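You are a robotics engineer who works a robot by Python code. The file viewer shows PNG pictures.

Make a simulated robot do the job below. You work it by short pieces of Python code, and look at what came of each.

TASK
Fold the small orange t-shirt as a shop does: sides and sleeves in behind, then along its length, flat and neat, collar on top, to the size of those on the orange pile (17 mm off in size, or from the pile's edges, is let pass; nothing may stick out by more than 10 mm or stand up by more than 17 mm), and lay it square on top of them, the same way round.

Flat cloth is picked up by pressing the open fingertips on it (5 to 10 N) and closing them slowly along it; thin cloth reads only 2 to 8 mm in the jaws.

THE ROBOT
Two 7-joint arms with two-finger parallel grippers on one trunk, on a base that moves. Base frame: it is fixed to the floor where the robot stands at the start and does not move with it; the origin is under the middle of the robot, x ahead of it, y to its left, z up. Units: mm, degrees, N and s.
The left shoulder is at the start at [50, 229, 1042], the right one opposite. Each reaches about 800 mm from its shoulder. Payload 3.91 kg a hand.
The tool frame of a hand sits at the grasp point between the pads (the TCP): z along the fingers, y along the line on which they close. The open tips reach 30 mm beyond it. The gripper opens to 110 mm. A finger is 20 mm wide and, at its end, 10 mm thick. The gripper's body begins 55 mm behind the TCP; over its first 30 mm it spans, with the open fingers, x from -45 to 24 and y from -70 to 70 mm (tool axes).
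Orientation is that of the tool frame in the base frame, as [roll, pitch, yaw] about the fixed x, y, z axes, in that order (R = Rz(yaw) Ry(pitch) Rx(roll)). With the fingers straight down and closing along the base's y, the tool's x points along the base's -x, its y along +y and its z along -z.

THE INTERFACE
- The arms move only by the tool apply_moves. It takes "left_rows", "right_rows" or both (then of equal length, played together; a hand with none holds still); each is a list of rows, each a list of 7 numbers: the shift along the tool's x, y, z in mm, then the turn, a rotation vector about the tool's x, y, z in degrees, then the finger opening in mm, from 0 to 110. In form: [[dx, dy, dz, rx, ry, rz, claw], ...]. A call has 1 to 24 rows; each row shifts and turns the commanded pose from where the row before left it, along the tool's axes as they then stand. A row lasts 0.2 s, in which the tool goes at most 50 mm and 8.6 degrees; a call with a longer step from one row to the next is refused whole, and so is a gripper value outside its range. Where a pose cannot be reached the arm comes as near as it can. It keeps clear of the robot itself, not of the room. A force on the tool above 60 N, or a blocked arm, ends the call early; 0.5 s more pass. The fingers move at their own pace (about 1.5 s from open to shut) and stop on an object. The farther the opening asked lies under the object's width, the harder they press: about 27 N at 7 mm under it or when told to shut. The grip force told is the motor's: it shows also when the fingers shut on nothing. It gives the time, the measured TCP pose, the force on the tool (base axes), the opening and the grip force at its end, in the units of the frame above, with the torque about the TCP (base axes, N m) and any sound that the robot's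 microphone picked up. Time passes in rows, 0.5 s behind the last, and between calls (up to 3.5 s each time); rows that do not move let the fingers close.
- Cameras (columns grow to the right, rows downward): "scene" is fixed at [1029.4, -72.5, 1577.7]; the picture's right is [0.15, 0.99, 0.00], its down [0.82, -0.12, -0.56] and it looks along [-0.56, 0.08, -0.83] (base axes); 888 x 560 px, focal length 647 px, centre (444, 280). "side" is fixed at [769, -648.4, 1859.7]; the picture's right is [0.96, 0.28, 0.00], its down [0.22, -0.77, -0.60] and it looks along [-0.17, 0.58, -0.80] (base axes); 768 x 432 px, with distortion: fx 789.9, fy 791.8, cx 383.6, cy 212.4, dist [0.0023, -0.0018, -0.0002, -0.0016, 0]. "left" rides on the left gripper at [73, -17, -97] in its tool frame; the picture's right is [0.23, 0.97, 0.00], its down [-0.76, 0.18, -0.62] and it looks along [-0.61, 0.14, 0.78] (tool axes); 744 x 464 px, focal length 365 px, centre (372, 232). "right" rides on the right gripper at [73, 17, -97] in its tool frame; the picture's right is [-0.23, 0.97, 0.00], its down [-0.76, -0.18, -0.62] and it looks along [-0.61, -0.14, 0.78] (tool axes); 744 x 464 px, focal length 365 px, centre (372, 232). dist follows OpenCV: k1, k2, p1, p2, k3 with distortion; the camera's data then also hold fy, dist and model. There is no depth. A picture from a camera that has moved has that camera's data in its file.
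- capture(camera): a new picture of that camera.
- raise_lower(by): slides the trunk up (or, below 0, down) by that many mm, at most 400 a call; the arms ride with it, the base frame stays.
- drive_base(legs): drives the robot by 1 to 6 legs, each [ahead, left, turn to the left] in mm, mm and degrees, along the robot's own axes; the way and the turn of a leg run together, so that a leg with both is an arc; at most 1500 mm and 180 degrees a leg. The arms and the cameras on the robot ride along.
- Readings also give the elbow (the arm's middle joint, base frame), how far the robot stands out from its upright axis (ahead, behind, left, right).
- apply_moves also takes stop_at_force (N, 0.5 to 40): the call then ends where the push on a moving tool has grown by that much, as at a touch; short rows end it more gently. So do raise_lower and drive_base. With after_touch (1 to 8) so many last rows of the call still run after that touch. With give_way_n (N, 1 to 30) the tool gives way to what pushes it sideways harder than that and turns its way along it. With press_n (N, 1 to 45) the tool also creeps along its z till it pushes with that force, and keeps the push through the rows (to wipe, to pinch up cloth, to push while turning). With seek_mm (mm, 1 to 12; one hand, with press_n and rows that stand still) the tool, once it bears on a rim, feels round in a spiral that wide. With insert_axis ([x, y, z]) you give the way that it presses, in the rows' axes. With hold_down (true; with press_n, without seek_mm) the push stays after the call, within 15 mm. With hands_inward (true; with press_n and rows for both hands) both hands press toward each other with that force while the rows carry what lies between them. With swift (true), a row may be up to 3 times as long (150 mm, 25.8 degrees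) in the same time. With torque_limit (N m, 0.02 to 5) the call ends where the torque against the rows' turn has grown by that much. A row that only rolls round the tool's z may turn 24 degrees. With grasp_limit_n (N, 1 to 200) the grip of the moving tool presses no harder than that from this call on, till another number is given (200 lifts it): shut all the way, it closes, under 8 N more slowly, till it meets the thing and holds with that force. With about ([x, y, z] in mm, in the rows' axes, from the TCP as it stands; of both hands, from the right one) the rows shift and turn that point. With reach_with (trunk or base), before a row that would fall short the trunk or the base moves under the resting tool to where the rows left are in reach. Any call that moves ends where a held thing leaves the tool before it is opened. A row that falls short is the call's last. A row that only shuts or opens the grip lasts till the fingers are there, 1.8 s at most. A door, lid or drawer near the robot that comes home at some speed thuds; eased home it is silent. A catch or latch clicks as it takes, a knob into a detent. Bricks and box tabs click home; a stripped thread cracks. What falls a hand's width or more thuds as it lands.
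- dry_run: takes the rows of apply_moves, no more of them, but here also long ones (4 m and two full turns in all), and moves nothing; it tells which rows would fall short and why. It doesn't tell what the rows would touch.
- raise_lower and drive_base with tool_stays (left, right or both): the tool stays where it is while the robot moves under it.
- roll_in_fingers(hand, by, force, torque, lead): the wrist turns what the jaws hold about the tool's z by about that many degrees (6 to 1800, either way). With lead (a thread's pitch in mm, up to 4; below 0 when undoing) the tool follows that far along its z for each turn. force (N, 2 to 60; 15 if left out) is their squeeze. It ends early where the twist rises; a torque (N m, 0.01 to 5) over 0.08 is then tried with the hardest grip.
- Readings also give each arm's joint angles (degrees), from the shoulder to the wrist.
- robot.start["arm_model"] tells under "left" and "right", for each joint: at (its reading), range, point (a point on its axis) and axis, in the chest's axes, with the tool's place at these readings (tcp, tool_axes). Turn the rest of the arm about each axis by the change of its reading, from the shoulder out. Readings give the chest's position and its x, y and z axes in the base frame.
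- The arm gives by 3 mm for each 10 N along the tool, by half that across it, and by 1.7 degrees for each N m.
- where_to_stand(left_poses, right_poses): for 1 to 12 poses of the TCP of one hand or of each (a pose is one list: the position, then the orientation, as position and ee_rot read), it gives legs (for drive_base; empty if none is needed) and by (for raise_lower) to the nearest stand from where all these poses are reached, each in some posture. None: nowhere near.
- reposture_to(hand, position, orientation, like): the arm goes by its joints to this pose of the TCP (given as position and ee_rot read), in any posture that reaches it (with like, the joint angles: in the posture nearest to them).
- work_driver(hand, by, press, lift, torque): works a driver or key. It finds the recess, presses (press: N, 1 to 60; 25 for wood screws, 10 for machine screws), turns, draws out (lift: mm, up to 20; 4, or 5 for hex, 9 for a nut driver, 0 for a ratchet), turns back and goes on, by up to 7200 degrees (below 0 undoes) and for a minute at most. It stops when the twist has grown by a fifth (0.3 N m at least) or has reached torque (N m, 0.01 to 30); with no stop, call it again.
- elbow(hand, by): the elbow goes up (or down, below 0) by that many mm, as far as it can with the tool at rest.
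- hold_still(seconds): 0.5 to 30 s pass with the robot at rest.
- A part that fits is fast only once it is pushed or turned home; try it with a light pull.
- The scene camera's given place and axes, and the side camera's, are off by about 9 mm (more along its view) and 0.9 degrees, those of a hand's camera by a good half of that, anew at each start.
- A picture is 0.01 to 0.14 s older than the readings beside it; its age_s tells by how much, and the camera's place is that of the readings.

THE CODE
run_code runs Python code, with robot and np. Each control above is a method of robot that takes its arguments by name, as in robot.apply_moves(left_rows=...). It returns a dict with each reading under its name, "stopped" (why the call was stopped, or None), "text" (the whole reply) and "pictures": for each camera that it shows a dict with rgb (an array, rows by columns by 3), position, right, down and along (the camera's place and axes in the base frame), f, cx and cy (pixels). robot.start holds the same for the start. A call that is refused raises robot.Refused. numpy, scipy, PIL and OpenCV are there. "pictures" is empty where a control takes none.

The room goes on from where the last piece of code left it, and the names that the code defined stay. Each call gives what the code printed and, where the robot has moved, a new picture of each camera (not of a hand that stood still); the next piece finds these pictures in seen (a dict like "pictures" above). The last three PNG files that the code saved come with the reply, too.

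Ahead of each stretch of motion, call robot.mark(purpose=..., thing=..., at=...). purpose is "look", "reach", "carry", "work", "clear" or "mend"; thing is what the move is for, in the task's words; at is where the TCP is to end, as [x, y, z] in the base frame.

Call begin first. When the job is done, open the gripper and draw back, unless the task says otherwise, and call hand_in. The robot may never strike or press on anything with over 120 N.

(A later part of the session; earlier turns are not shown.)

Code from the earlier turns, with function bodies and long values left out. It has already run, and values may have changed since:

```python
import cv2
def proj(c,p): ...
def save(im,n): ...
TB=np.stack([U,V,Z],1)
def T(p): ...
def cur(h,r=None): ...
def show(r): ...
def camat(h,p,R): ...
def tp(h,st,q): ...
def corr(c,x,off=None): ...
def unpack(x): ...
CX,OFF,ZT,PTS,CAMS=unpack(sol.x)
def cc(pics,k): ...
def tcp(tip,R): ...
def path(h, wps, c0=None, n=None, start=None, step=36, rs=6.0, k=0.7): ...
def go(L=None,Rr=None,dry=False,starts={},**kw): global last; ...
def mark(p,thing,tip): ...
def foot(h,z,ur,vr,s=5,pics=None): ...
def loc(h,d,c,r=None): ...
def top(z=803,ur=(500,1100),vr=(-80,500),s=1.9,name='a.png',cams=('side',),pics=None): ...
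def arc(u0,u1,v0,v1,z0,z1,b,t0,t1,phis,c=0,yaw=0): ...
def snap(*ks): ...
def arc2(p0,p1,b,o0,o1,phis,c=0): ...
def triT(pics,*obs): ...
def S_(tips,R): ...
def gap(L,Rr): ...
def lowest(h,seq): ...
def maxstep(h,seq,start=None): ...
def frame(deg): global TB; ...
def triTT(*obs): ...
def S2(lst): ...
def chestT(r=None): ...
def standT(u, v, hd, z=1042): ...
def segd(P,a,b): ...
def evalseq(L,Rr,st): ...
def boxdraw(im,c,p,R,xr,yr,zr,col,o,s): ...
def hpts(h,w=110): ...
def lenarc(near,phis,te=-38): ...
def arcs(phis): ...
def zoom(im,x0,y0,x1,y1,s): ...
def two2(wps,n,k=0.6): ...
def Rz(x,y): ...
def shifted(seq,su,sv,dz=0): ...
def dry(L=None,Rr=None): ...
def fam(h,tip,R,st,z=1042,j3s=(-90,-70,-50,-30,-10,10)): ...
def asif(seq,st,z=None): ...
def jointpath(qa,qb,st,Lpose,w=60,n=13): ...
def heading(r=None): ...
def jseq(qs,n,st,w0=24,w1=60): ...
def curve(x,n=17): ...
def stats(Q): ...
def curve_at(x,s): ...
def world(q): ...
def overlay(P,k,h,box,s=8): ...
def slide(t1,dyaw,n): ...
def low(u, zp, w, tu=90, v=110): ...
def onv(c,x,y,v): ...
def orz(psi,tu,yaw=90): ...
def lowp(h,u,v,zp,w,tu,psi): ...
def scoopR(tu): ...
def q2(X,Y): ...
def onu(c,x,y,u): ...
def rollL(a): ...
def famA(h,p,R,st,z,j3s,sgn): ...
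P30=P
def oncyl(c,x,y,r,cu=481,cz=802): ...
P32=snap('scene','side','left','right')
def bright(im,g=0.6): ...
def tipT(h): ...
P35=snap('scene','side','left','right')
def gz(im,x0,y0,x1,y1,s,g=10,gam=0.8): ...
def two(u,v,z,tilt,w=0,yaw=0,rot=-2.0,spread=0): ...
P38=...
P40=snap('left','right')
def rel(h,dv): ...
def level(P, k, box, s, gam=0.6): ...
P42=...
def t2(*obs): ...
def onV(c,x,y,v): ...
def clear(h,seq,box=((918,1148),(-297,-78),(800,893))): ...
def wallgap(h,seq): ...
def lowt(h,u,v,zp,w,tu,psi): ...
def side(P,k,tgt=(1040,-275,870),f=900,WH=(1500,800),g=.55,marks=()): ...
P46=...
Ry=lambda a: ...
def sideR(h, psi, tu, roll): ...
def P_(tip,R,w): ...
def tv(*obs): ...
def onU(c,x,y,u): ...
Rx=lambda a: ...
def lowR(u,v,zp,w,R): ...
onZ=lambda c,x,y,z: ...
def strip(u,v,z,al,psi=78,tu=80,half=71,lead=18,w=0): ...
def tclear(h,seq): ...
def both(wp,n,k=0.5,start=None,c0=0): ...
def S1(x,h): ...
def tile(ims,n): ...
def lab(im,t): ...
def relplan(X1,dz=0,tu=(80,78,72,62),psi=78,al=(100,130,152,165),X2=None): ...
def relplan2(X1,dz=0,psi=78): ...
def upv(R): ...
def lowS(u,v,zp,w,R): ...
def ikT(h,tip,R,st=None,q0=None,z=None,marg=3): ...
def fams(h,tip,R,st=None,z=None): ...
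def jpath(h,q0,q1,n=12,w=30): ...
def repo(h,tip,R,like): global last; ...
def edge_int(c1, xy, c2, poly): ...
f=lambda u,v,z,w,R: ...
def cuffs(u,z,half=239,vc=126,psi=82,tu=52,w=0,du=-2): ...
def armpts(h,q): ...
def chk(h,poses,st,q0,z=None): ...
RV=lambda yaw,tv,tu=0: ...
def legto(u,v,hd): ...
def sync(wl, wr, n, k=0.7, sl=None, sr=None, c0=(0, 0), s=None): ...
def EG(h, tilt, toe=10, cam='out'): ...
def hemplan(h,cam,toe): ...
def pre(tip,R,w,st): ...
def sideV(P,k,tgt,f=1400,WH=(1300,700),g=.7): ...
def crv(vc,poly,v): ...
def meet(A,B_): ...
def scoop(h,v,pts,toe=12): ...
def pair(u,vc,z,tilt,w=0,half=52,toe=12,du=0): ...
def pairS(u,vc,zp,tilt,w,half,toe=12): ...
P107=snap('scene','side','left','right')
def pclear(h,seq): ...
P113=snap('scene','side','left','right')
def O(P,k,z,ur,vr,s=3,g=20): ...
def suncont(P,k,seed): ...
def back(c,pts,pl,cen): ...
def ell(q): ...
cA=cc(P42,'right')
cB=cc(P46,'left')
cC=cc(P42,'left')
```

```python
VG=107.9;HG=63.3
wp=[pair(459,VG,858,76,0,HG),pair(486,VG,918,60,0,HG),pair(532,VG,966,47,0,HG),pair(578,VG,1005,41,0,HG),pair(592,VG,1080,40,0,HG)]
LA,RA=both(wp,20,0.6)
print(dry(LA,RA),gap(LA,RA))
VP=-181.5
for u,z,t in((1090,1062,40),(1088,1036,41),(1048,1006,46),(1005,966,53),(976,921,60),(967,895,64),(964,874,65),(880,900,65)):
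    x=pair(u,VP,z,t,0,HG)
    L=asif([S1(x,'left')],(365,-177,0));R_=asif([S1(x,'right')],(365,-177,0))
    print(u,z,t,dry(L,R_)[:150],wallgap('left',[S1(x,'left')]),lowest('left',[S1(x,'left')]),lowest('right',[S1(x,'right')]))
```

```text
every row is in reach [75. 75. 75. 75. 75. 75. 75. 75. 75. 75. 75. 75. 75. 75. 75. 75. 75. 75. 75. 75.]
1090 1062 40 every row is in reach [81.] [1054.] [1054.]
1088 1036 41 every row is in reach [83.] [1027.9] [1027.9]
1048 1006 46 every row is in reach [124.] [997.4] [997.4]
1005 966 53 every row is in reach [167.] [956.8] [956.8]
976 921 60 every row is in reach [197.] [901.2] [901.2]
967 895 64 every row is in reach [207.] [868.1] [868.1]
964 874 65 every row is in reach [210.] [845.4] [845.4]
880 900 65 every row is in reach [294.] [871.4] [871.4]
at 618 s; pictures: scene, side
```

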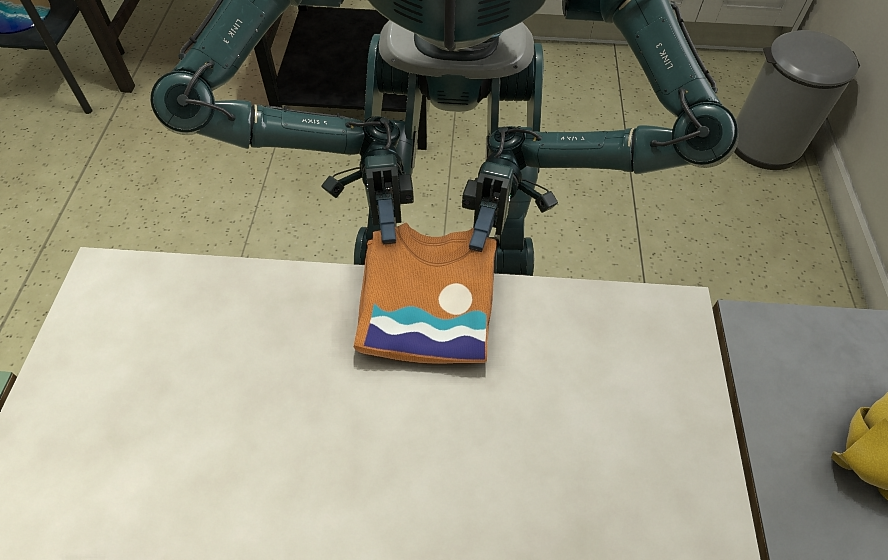

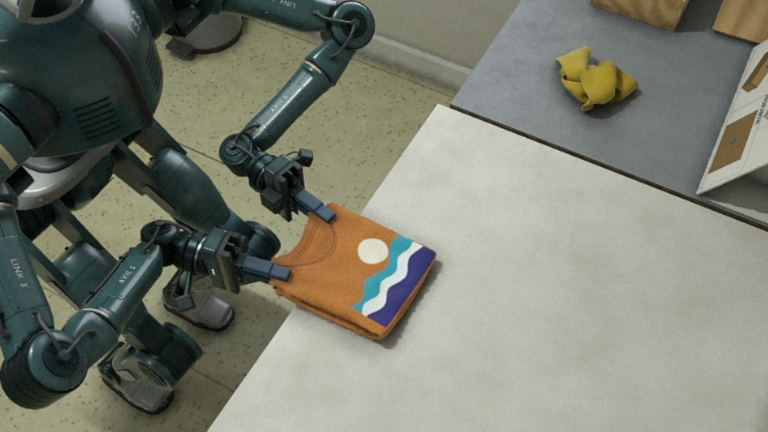

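```python
LA,RA=both(wp[:2],10,0.5)
mark('carry','small orange t-shirt',(964,VP,874))
go(LA,RA)
P114=snap('scene','side','left','right')
a,va=sideV(P114,'right',(510,45,880),700,(1100,800),0.55);b,vb=sideV(P114,'left',(510,170,880),700,(1100,800),0.55)
save(a,'a.png');save(b,'b.png')
```

```text
t 620.1 stopped None
left tip [486.3 171.  918.6] z [ 0.85 -0.21 -0.48] y [0.5  0.   0.87] F [ 0.1 -0.1  0.2] w 6.9 g 15.7 q [86.9, 39.0, -90.6, 134.2, 25.8, -82.1, 2.9]
right tip [485.9  43.7 918.5] z [ 0.85  0.21 -0.48] y [-0.5  -0.   -0.87] F [-0.3  0.3 -0.5] w 6.4 g 21.7 q [87.4, 40.1, -91.1, 134.8, 25.9, -81.9, 3.0]
chest [   4.5  108.9 1041.2]
  > left joints allow a turn about the tool's z of: [230.0, -240.0]
  > right joints allow a turn about the tool's z of: [240.0, -230.0]
at 620 s; pictures: scene, right, left, side, a.png, b.png
```

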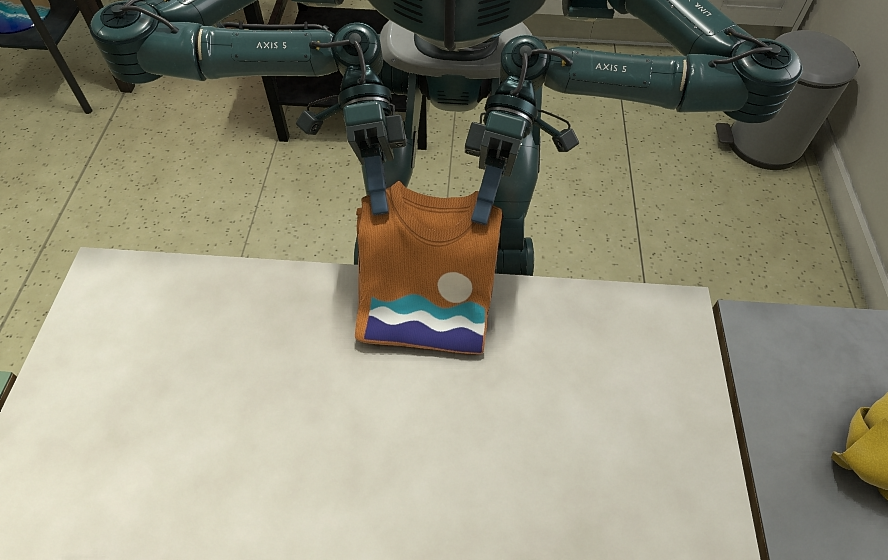

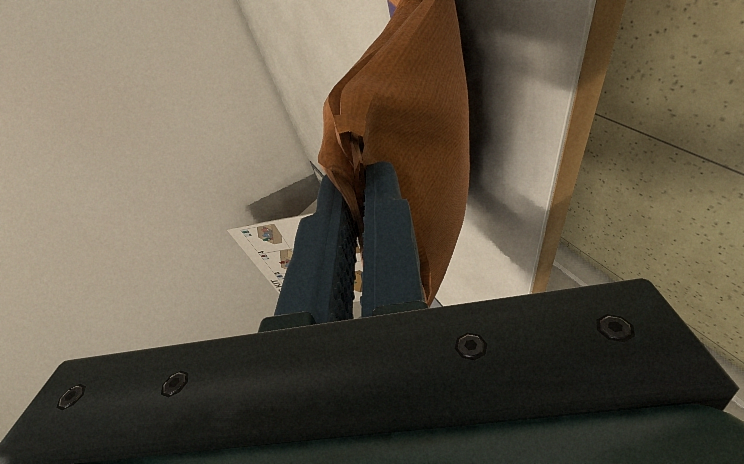

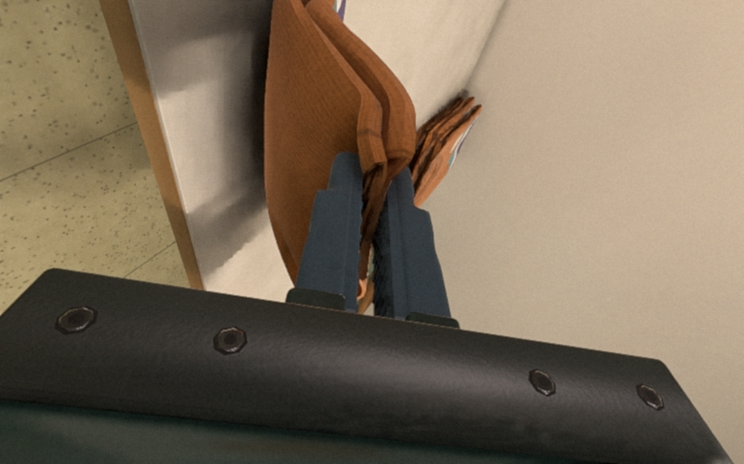

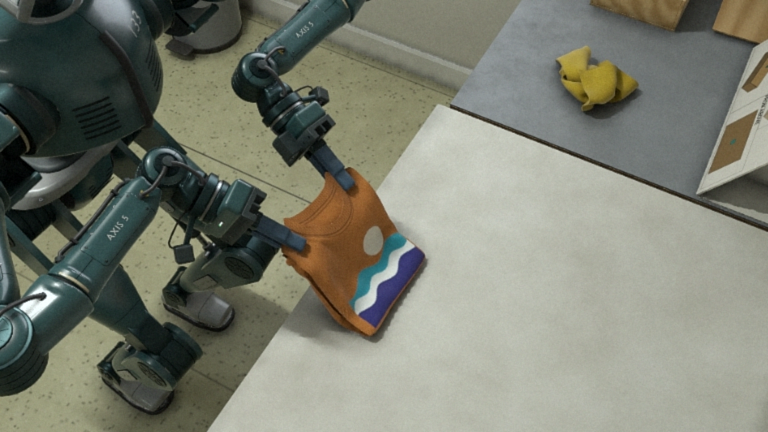

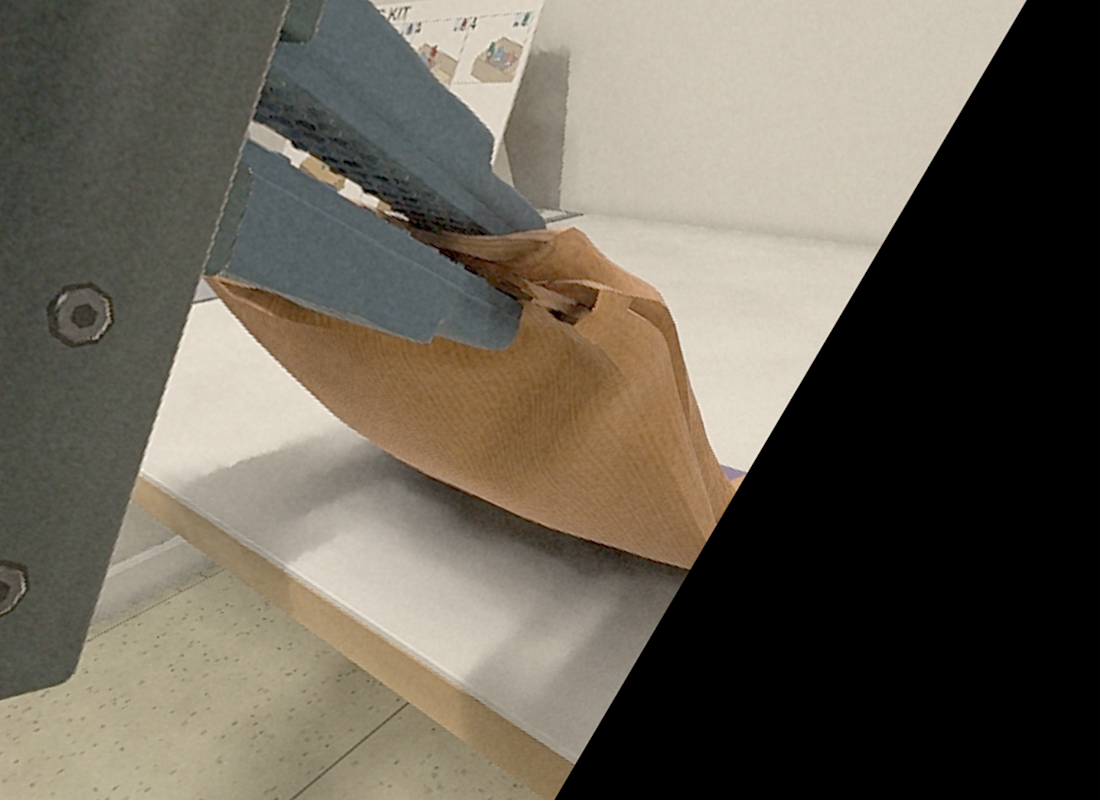

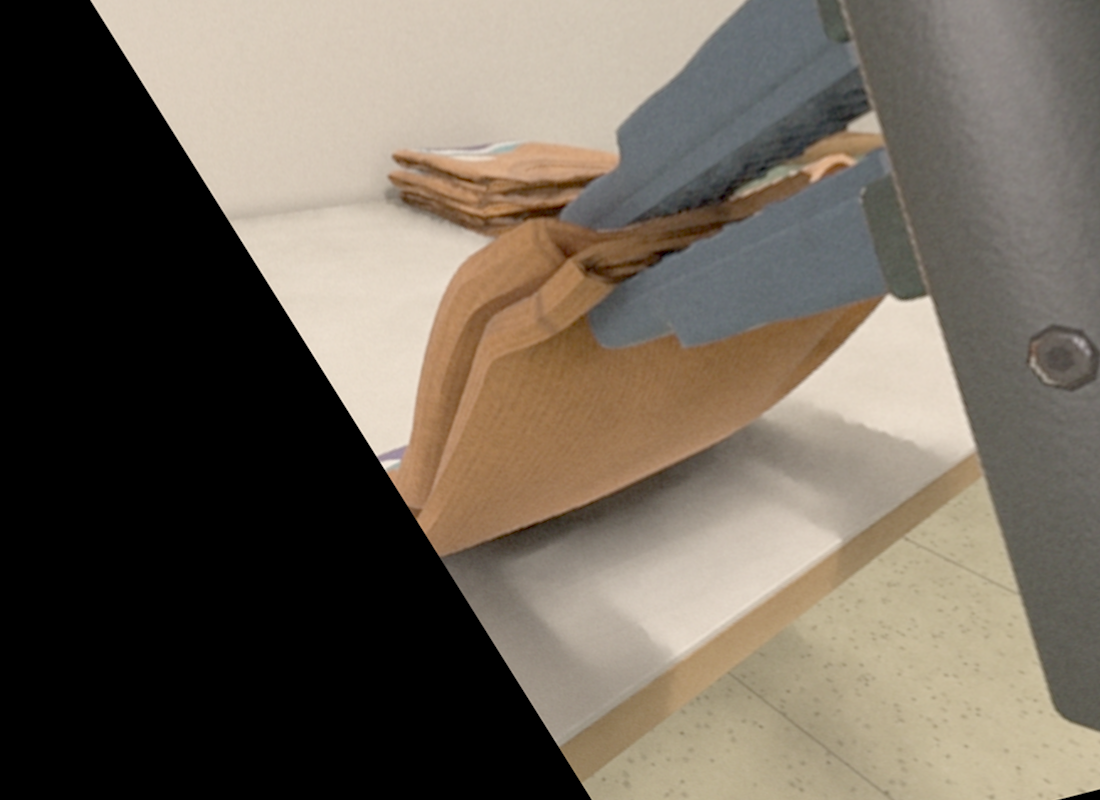

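```python
wp=[pair(526,VG,966,47,0,HG),pair(566,VG,1008,41,0,HG),pair(590,VG,1085,40,0,HG)]
LA,RA=both(wp,14,0.6)
go(LA,RA)
P115=snap('scene','side','left','right')
a,va=sideV(P115,'right',(615,45,1000),600,(1100,800),0.55);b,vb=sideV(P115,'left',(615,170,1000),600,(1100,800),0.55)
save(np.hstack([a[:,250:1000],b[:,100:850]]),'a.png')
```

```text
t 623.7 stopped None
left tip [ 590.1  171.4 1083.9] z [ 0.62 -0.2  -0.75] y [0.77 0.   0.64] F [ 0.   0.  -0.1] w 6.9 g 15.5 q [106.4, 26.5, -74.1, 88.1, 75.4, -83.9, -32.1]
right tip [ 589.9   44.9 1084.5] z [ 0.62  0.21 -0.75] y [-0.77 -0.   -0.64] F [-0.5  0.4 -0.4] w 6.4 g 21.5 q [106.9, 27.7, -74.8, 88.8, 76.1, -83.3, -32.2]
chest [   4.5  108.9 1041.4]
  > left joints allow a turn about the tool's z of: [140.0, -210.0]
  > right joints allow a turn about the tool's z of: [220.0, -140.0]
at 625 s; pictures: scene, right, left, side, a.png
```

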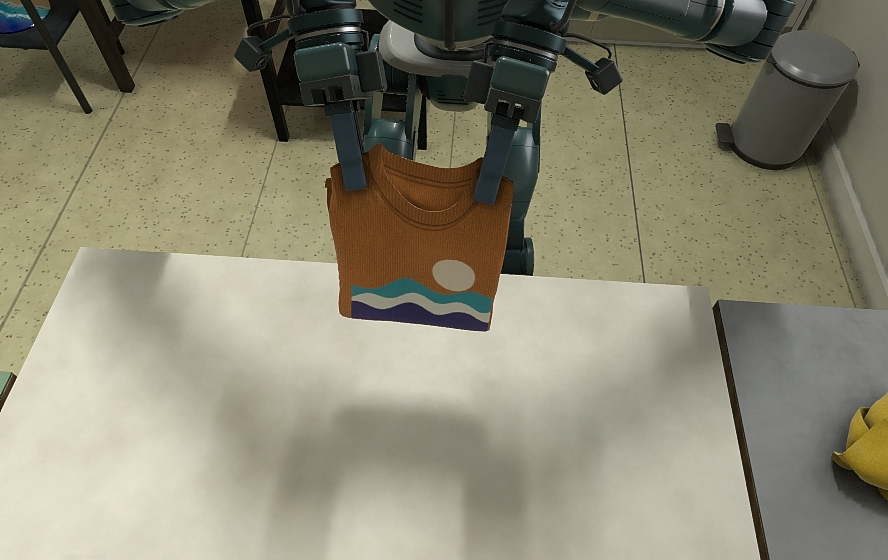

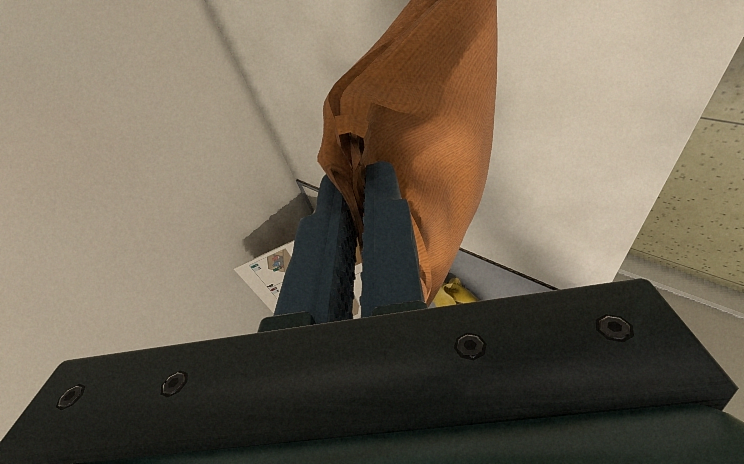

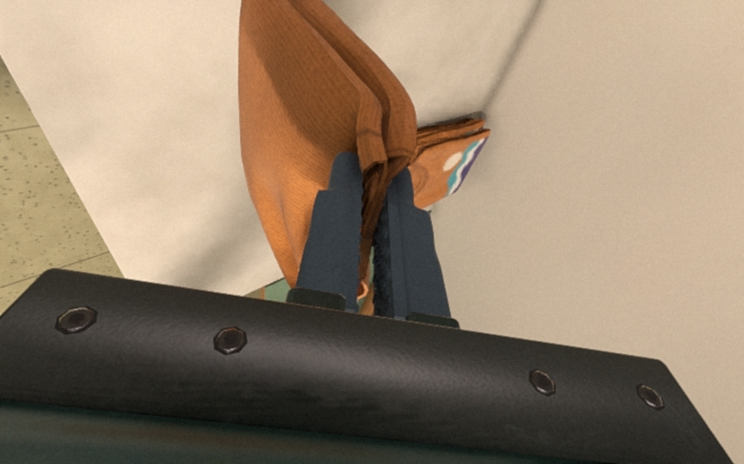

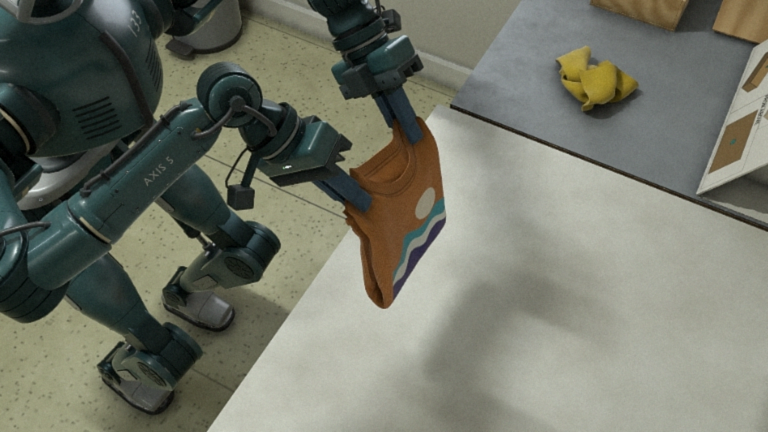

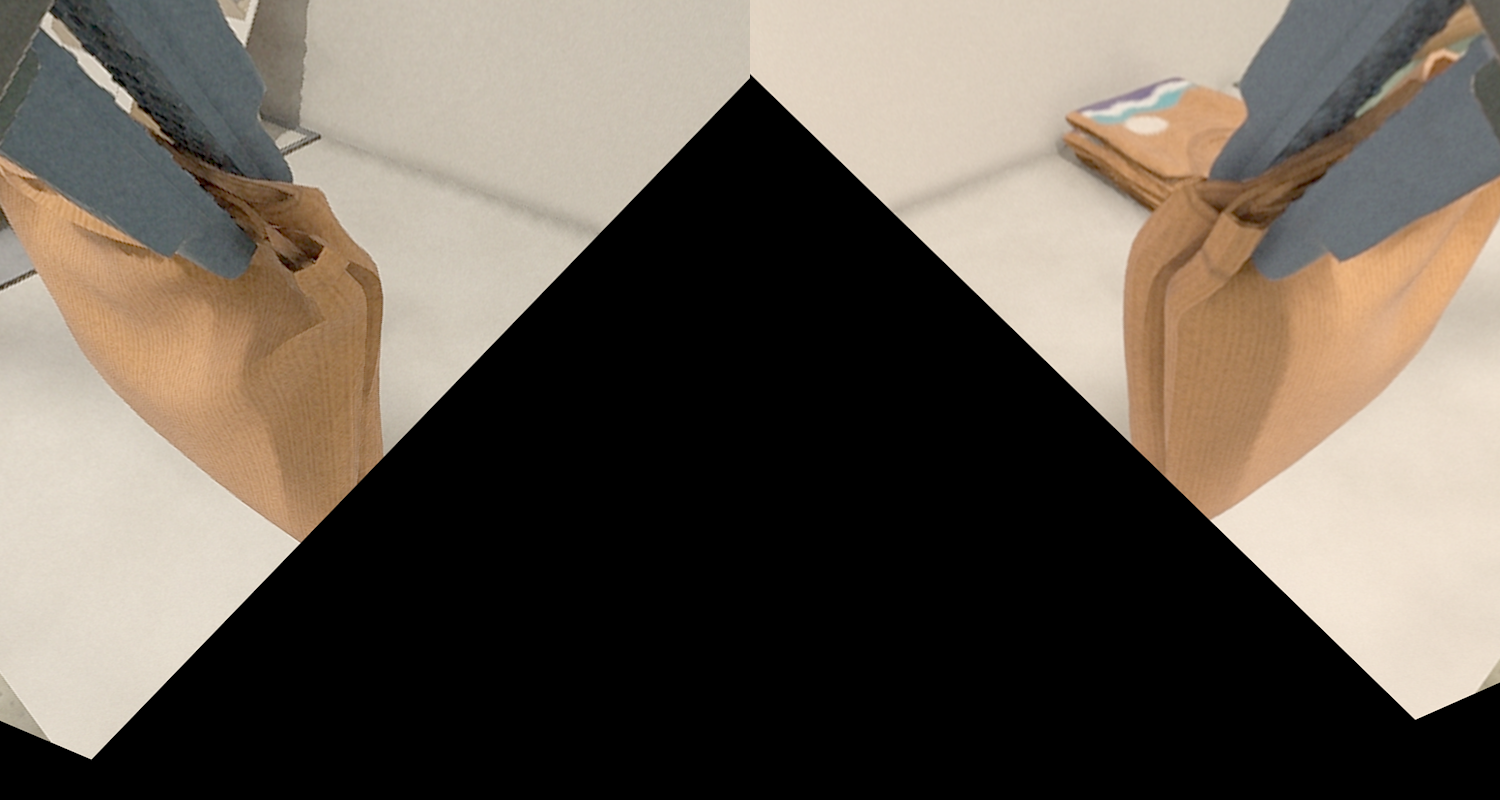

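```python
save(np.hstack([gz(P115['scene']['rgb'],315,135,525,345,4),gz(P115['side']['rgb'],335,105,460,315,4)]),'a.png')
save(np.hstack([gz(P35['scene']['rgb'],315,95,525,305,4),gz(P35['side']['rgb'],300,85,460,295,4)]),'b.png')
def handT(P,h):
    c=P[h];A=np.array([c['right'],c['down'],c['along']]).T
    sg=1 if h=='left' else -1
    At=np.array([[.23*sg,.97,0],[-.76,.18*sg,-.62],[-.61,.14*sg,.78]]).T
    U,_,V=np.linalg.svd(A@np.linalg.inv(At));R=U@V
    p=np.array(c['position'])-R@np.array([73,-17*sg,-97]);return T(p+30*R[:,2]).round(1),(TB.T@R[:,2]).round(2)
for n,P in(('115',P115),('35',P35),('30',P30),('32',P32),('38',P38),('40',P40)): print(n,handT(P,'left'),handT(P,'right'))
```

```text
115 (array([ 590.3,  170.7, 1083.7]), array([ 0.63, -0.2 , -0.75])) (array([ 590.3,   43.5, 1083.8]), array([ 0.63,  0.21, -0.75]))
35 (array([ 529.2,  174.6, 1058.7]), array([ 0.62, -0.29, -0.73])) (array([ 530.3,   36.9, 1061.2]), array([ 0.66,  0.11, -0.74]))
30 (array([477.6, 159.6, 817.2]), array([ 0.8 , -0.29, -0.53])) (array([469.2,  36.7, 806.7]), array([ 0.84,  0.12, -0.52]))
32 (array([477.7, 171.4, 818.3]), array([ 0.8 , -0.29, -0.53])) (array([469.2,  36.6, 806.7]), array([ 0.84,  0.12, -0.52]))
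38 (array([1102.2, -110.7, 1022.5]), array([ 0.59, -0.36, -0.72])) (array([1091.2, -247.9, 1028.2]), array([ 0.67,  0.04, -0.74]))
40 (array([ 987.3, -109.7,  875.8]), array([ 0.85, -0.31, -0.42])) (array([ 983.6, -249.1,  873.2]), array([ 0.9 ,  0.08, -0.42]))
at 625 s; pictures: a.png, b.png
```

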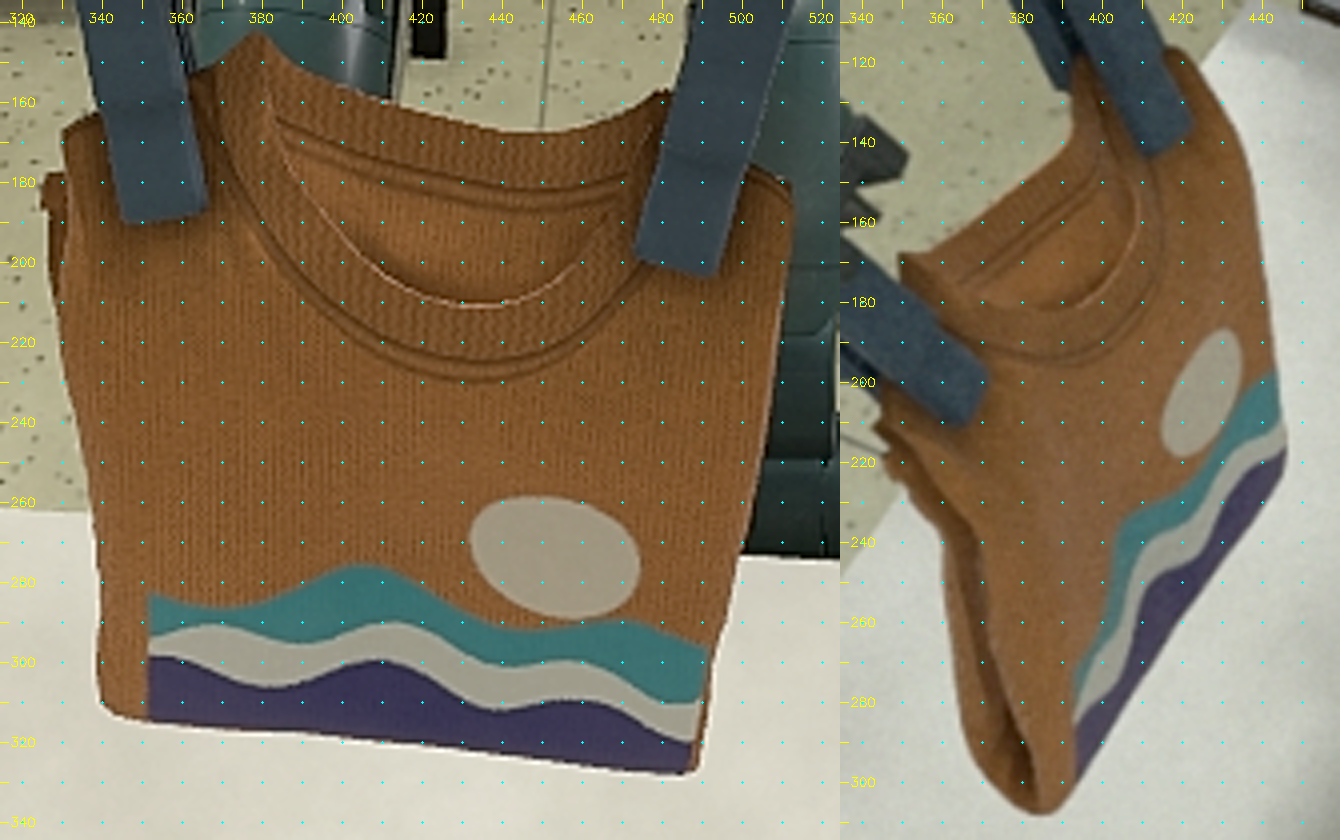

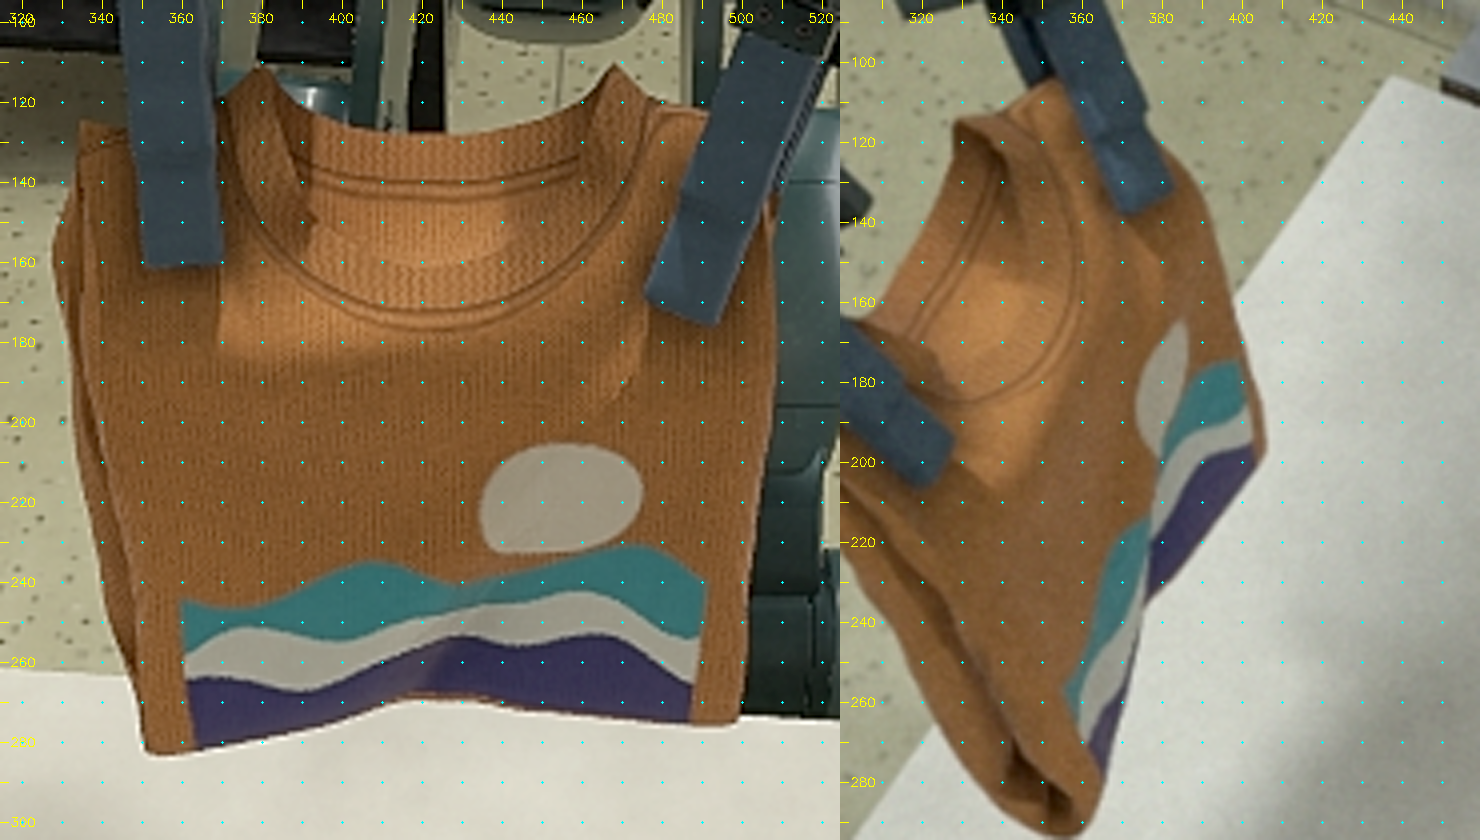

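```python
print('now purple top R',triT(P115,('scene',352,299),('side',393,286.5)))
print('now purple bot R',triT(P115,('scene',352,314),('side',392.5,300)))
print('now purple top L',triT(P115,('scene',488,320),('side',446,217)))
print('now bottom R',triT(P115,('scene',342,313),('side',386,307)))
print('now bottom L',triT(P115,('scene',488,327),('side',444,226)))
print('now sun',triT(P115,('scene',453.3,274),('side',425,202.7)))
D=cc(P115,'side')
for xy in((385,308.5),(377,305),(370,297),(365,280),(361,240),(392,302)): print(xy,onV(D,*xy,22),onV(D,*xy,18))
print('first purple top R',triT(P35,('scene',361,264),('side',362,272)))
print('first bottom R',triT(P35,('scene',353,282),('side',358,293)))
print('first purple top L',triT(P35,('scene',488,266),('side',402,195.5)))
print('first bottom L',triT(P35,('scene',498,275),('side',405,198)))
```

```text
now purple top R (array([638.5,  33.2, 953.6]), [1.1, 1.1])
now purple bot R (array([639.9,  30.3, 923.2]), [0.9, 0.9])
now purple top L (array([642.9, 187.3, 933. ]), [2.7, 2.7])
now bottom R (array([636.9,  17.9, 919.6]), [0.4, 0.4])
now bottom L (array([640.1, 188.2, 909.7]), [4.1, 4.1])
now sun (array([ 627.1,  145.8, 1001.5]), [0.4, 0.4])
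(385, 308.5) [633.5  22.  905.7] [635.6  18.  913.6]
(377, 305) [620.8  22.  904.7] [623.   18.  912.6]
(370, 297) [609.7  22.  917.3] [612.   18.  925.1]
(365, 280) [602.3  22.  955.8] [604.7  18.  963.3]
(361, 240) [ 598.   22. 1047.] [ 600.4   18.  1053.7]
(392, 302) [644.1  22.  932.3] [646.1  18.  940. ]
first purple top R (array([588.7,  35.4, 950.4]), [2.2, 2.2])
first bottom R (array([589.4,  22.5, 913. ]), [1.4, 1.4])
first purple top L (array([571.7, 184.7, 940.9]), [1.5, 1.5])
first bottom L (array([570. , 198.1, 919.8]), [2.2, 2.2])
at 625 s; pictures: none, as the robot has not moved
```

```python
leg=legto(365,-177.5,0);print(leg)
last=robot.drive_base(legs=[leg]);show(last);print(heading())
P116=snap('left','right')
```

```text
[360.08249037331467, -286.9439004518029, -0.17300017096697098]
t 627.7 stopped None
left tip [ 962.7 -115.5 1083.4] z [ 0.62 -0.2  -0.75] y [0.77 0.   0.64] F [ 0.2 -0.2 -0.2] w 6.9 g 15.5 q [106.4, 26.5, -74.2, 88.1, 75.4, -83.9, -32.1]
right tip [ 962.1 -242.1 1084.1] z [ 0.63  0.21 -0.75] y [-0.77  0.   -0.64] F [-0.3 -0.1 -0.5] w 6.4 g 21.2 q [106.9, 27.7, -74.8, 88.8, 76.1, -83.2, -32.2]
chest [ 376.5 -177.  1041.3]
0.08537954189419672
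at 628 s; pictures: scene, right, left, side
```

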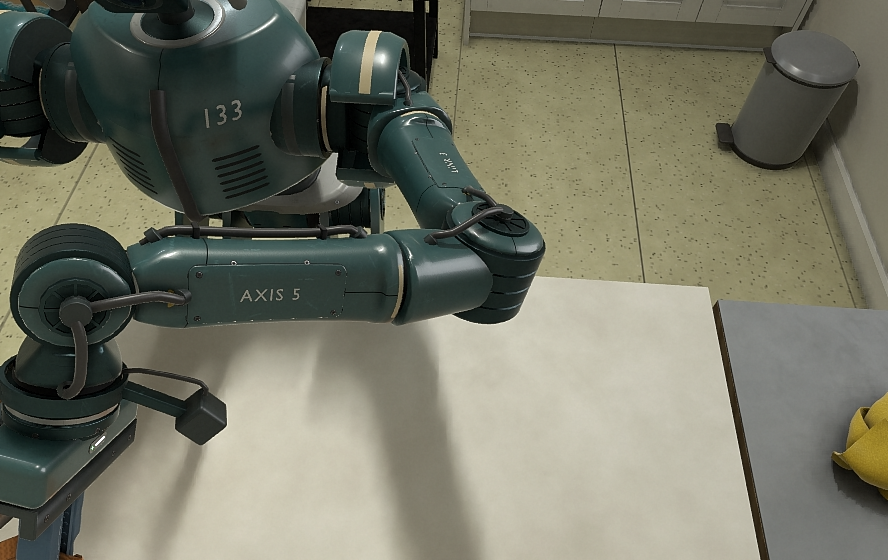

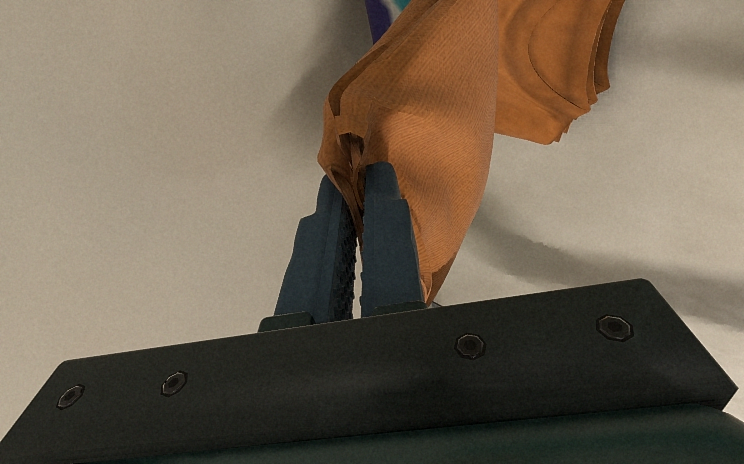

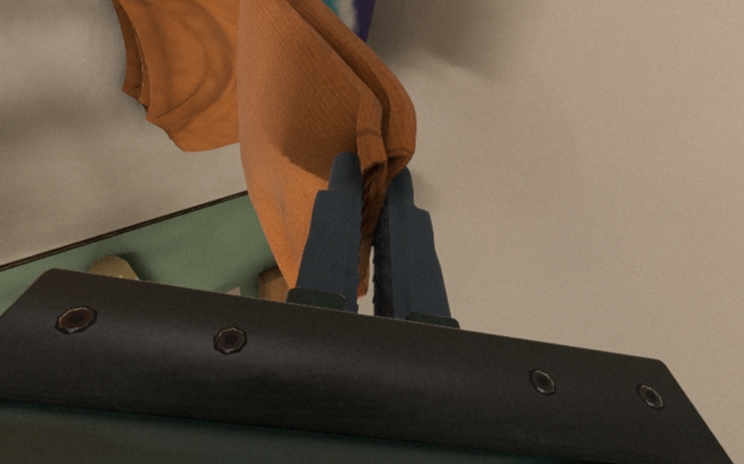

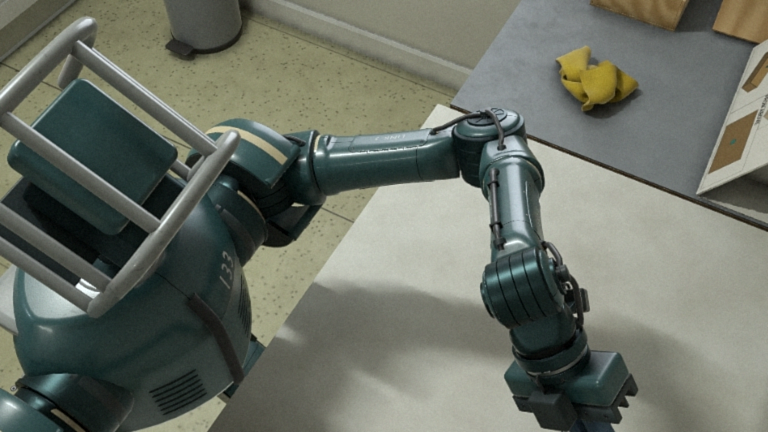

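```python
save(np.hstack([gz(P116['left']['rgb'],95,0,255,170,5,10,.6),gz(P116['right']['rgb'],480,0,640,170,5,10,.6)]),'a.png')
save(np.hstack([bright(O(P116,'left',855,(900,1180),(-315,-55)),.7),bright(O(P116,'right',855,(900,1180),(-315,-55)),.7)]),'b.png')
print(T(P116['left']['position']),T(P116['right']['position']))
```

```text
[ 877.9   -17.54 1157.  ] [ 878.   -340.24 1156.4 ]
at 628 s; pictures: a.png, b.png
```

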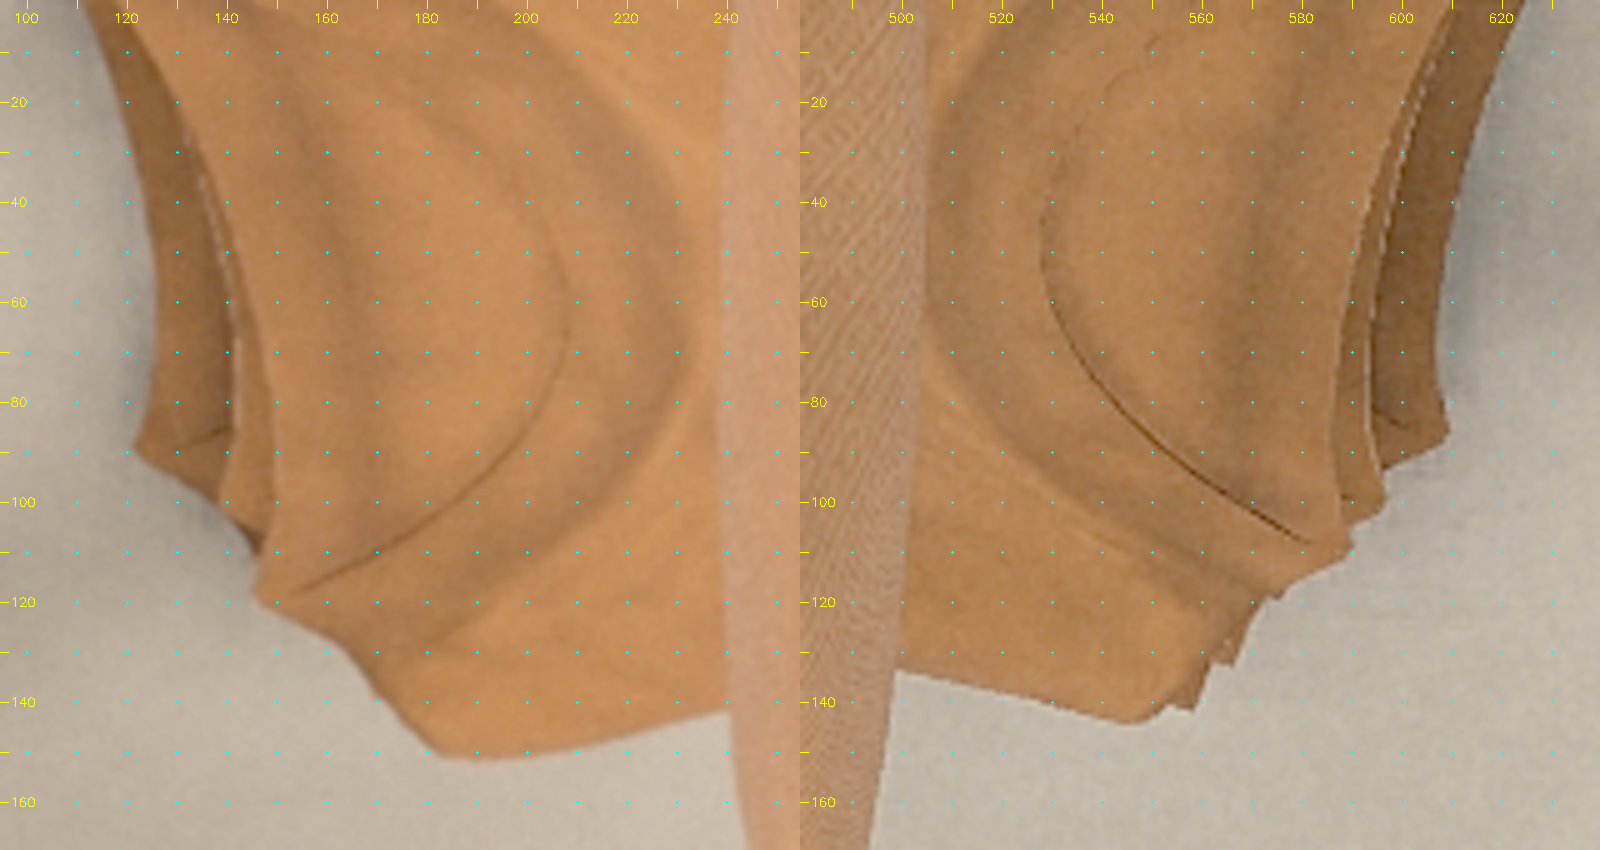

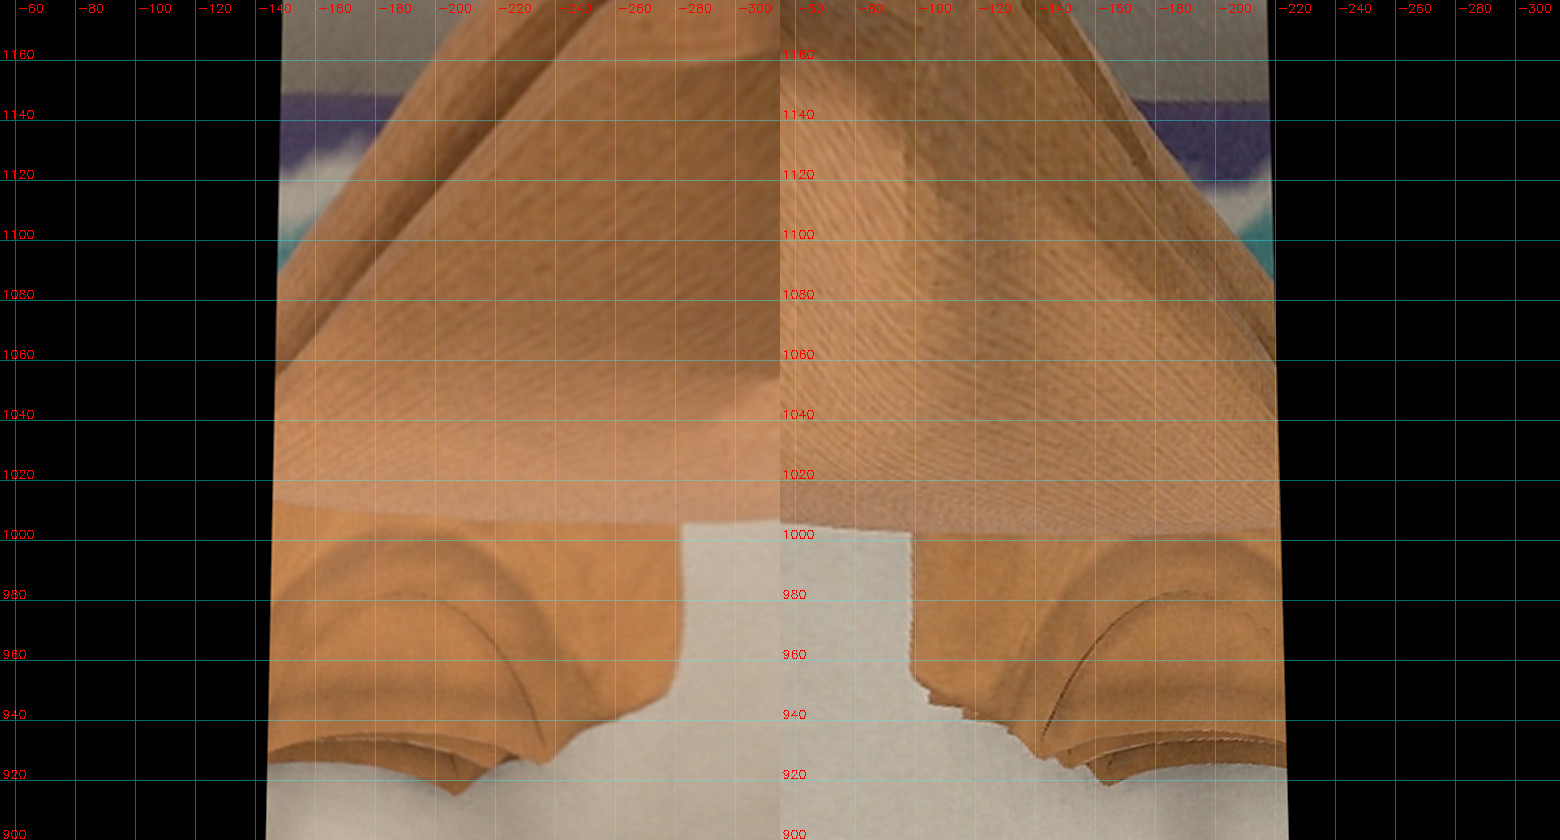

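```python
def handR(P,h):
    c=P[h];A=np.array([c['right'],c['down'],c['along']]).T
    sg=1 if h=='left' else -1
    p0,R0_=cur(h);c0=P116[h];A0=np.array([c0['right'],c0['down'],c0['along']]).T
    At=R0_.T@A0;t=R0_.T@(np.array(c0['position'])-p0)
    R=A@At.T;return np.array(c['position'])-R@t,R
def drawtips(P,k,ws,box,s):
    im=gz(P[k]['rgb'],*box,s,1000);c=cc(P,k)
    for h,w in ws.items():
        p,R=handR(P,h)
        for sy in(-1,1):
            q=[p+R@np.array([x,sy*(w/2+y),30]) for x,y in((-10,0),(10,0),(10,10),(-10,10),(-10,0))]
            xy=(proj(c,q)+.5-np.array(box[:2]))*s
            cv2.polylines(im,[xy.astype(np.int32)],False,(255,0,0),1)
    return im
save(np.vstack([drawtips(P107,'scene',{'left':35.2,'right':35.4},(345,195,515,260),8),drawtips(P115,'scene',{'left':6.9,'right':6.4},(335,160,505,215),8)]),'a.png')
save(np.hstack([drawtips(P107,'side',{'left':35.2,'right':35.4},(270,160,390,275),6),drawtips(P115,'side',{'left':6.9,'right':6.4},(330,110,450,225),6)]),'b.png')
save(np.hstack([drawtips(P116,'left',{'left':6.9},(310,130,440,230),6),drawtips(P116,'right',{'right':6.4},(300,130,430,230),6)]),'c.png')
print(CX)
```

```text
{'S': array([-1.18,  2.23,  6.35, -0.34,  0.75, -0.37]), 'D': array([-1.73, -2.9 , -1.  , -0.1 ,  0.32, -0.11]), 'R': array([ 4.01, -1.16, -0.56,  0.83,  0.39, -0.81]), 'L': array([ 2.95, -0.27,  3.43, -0.13, -0.16,  0.  ])}
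at 628 s; pictures: a.png, b.png, c.png
```

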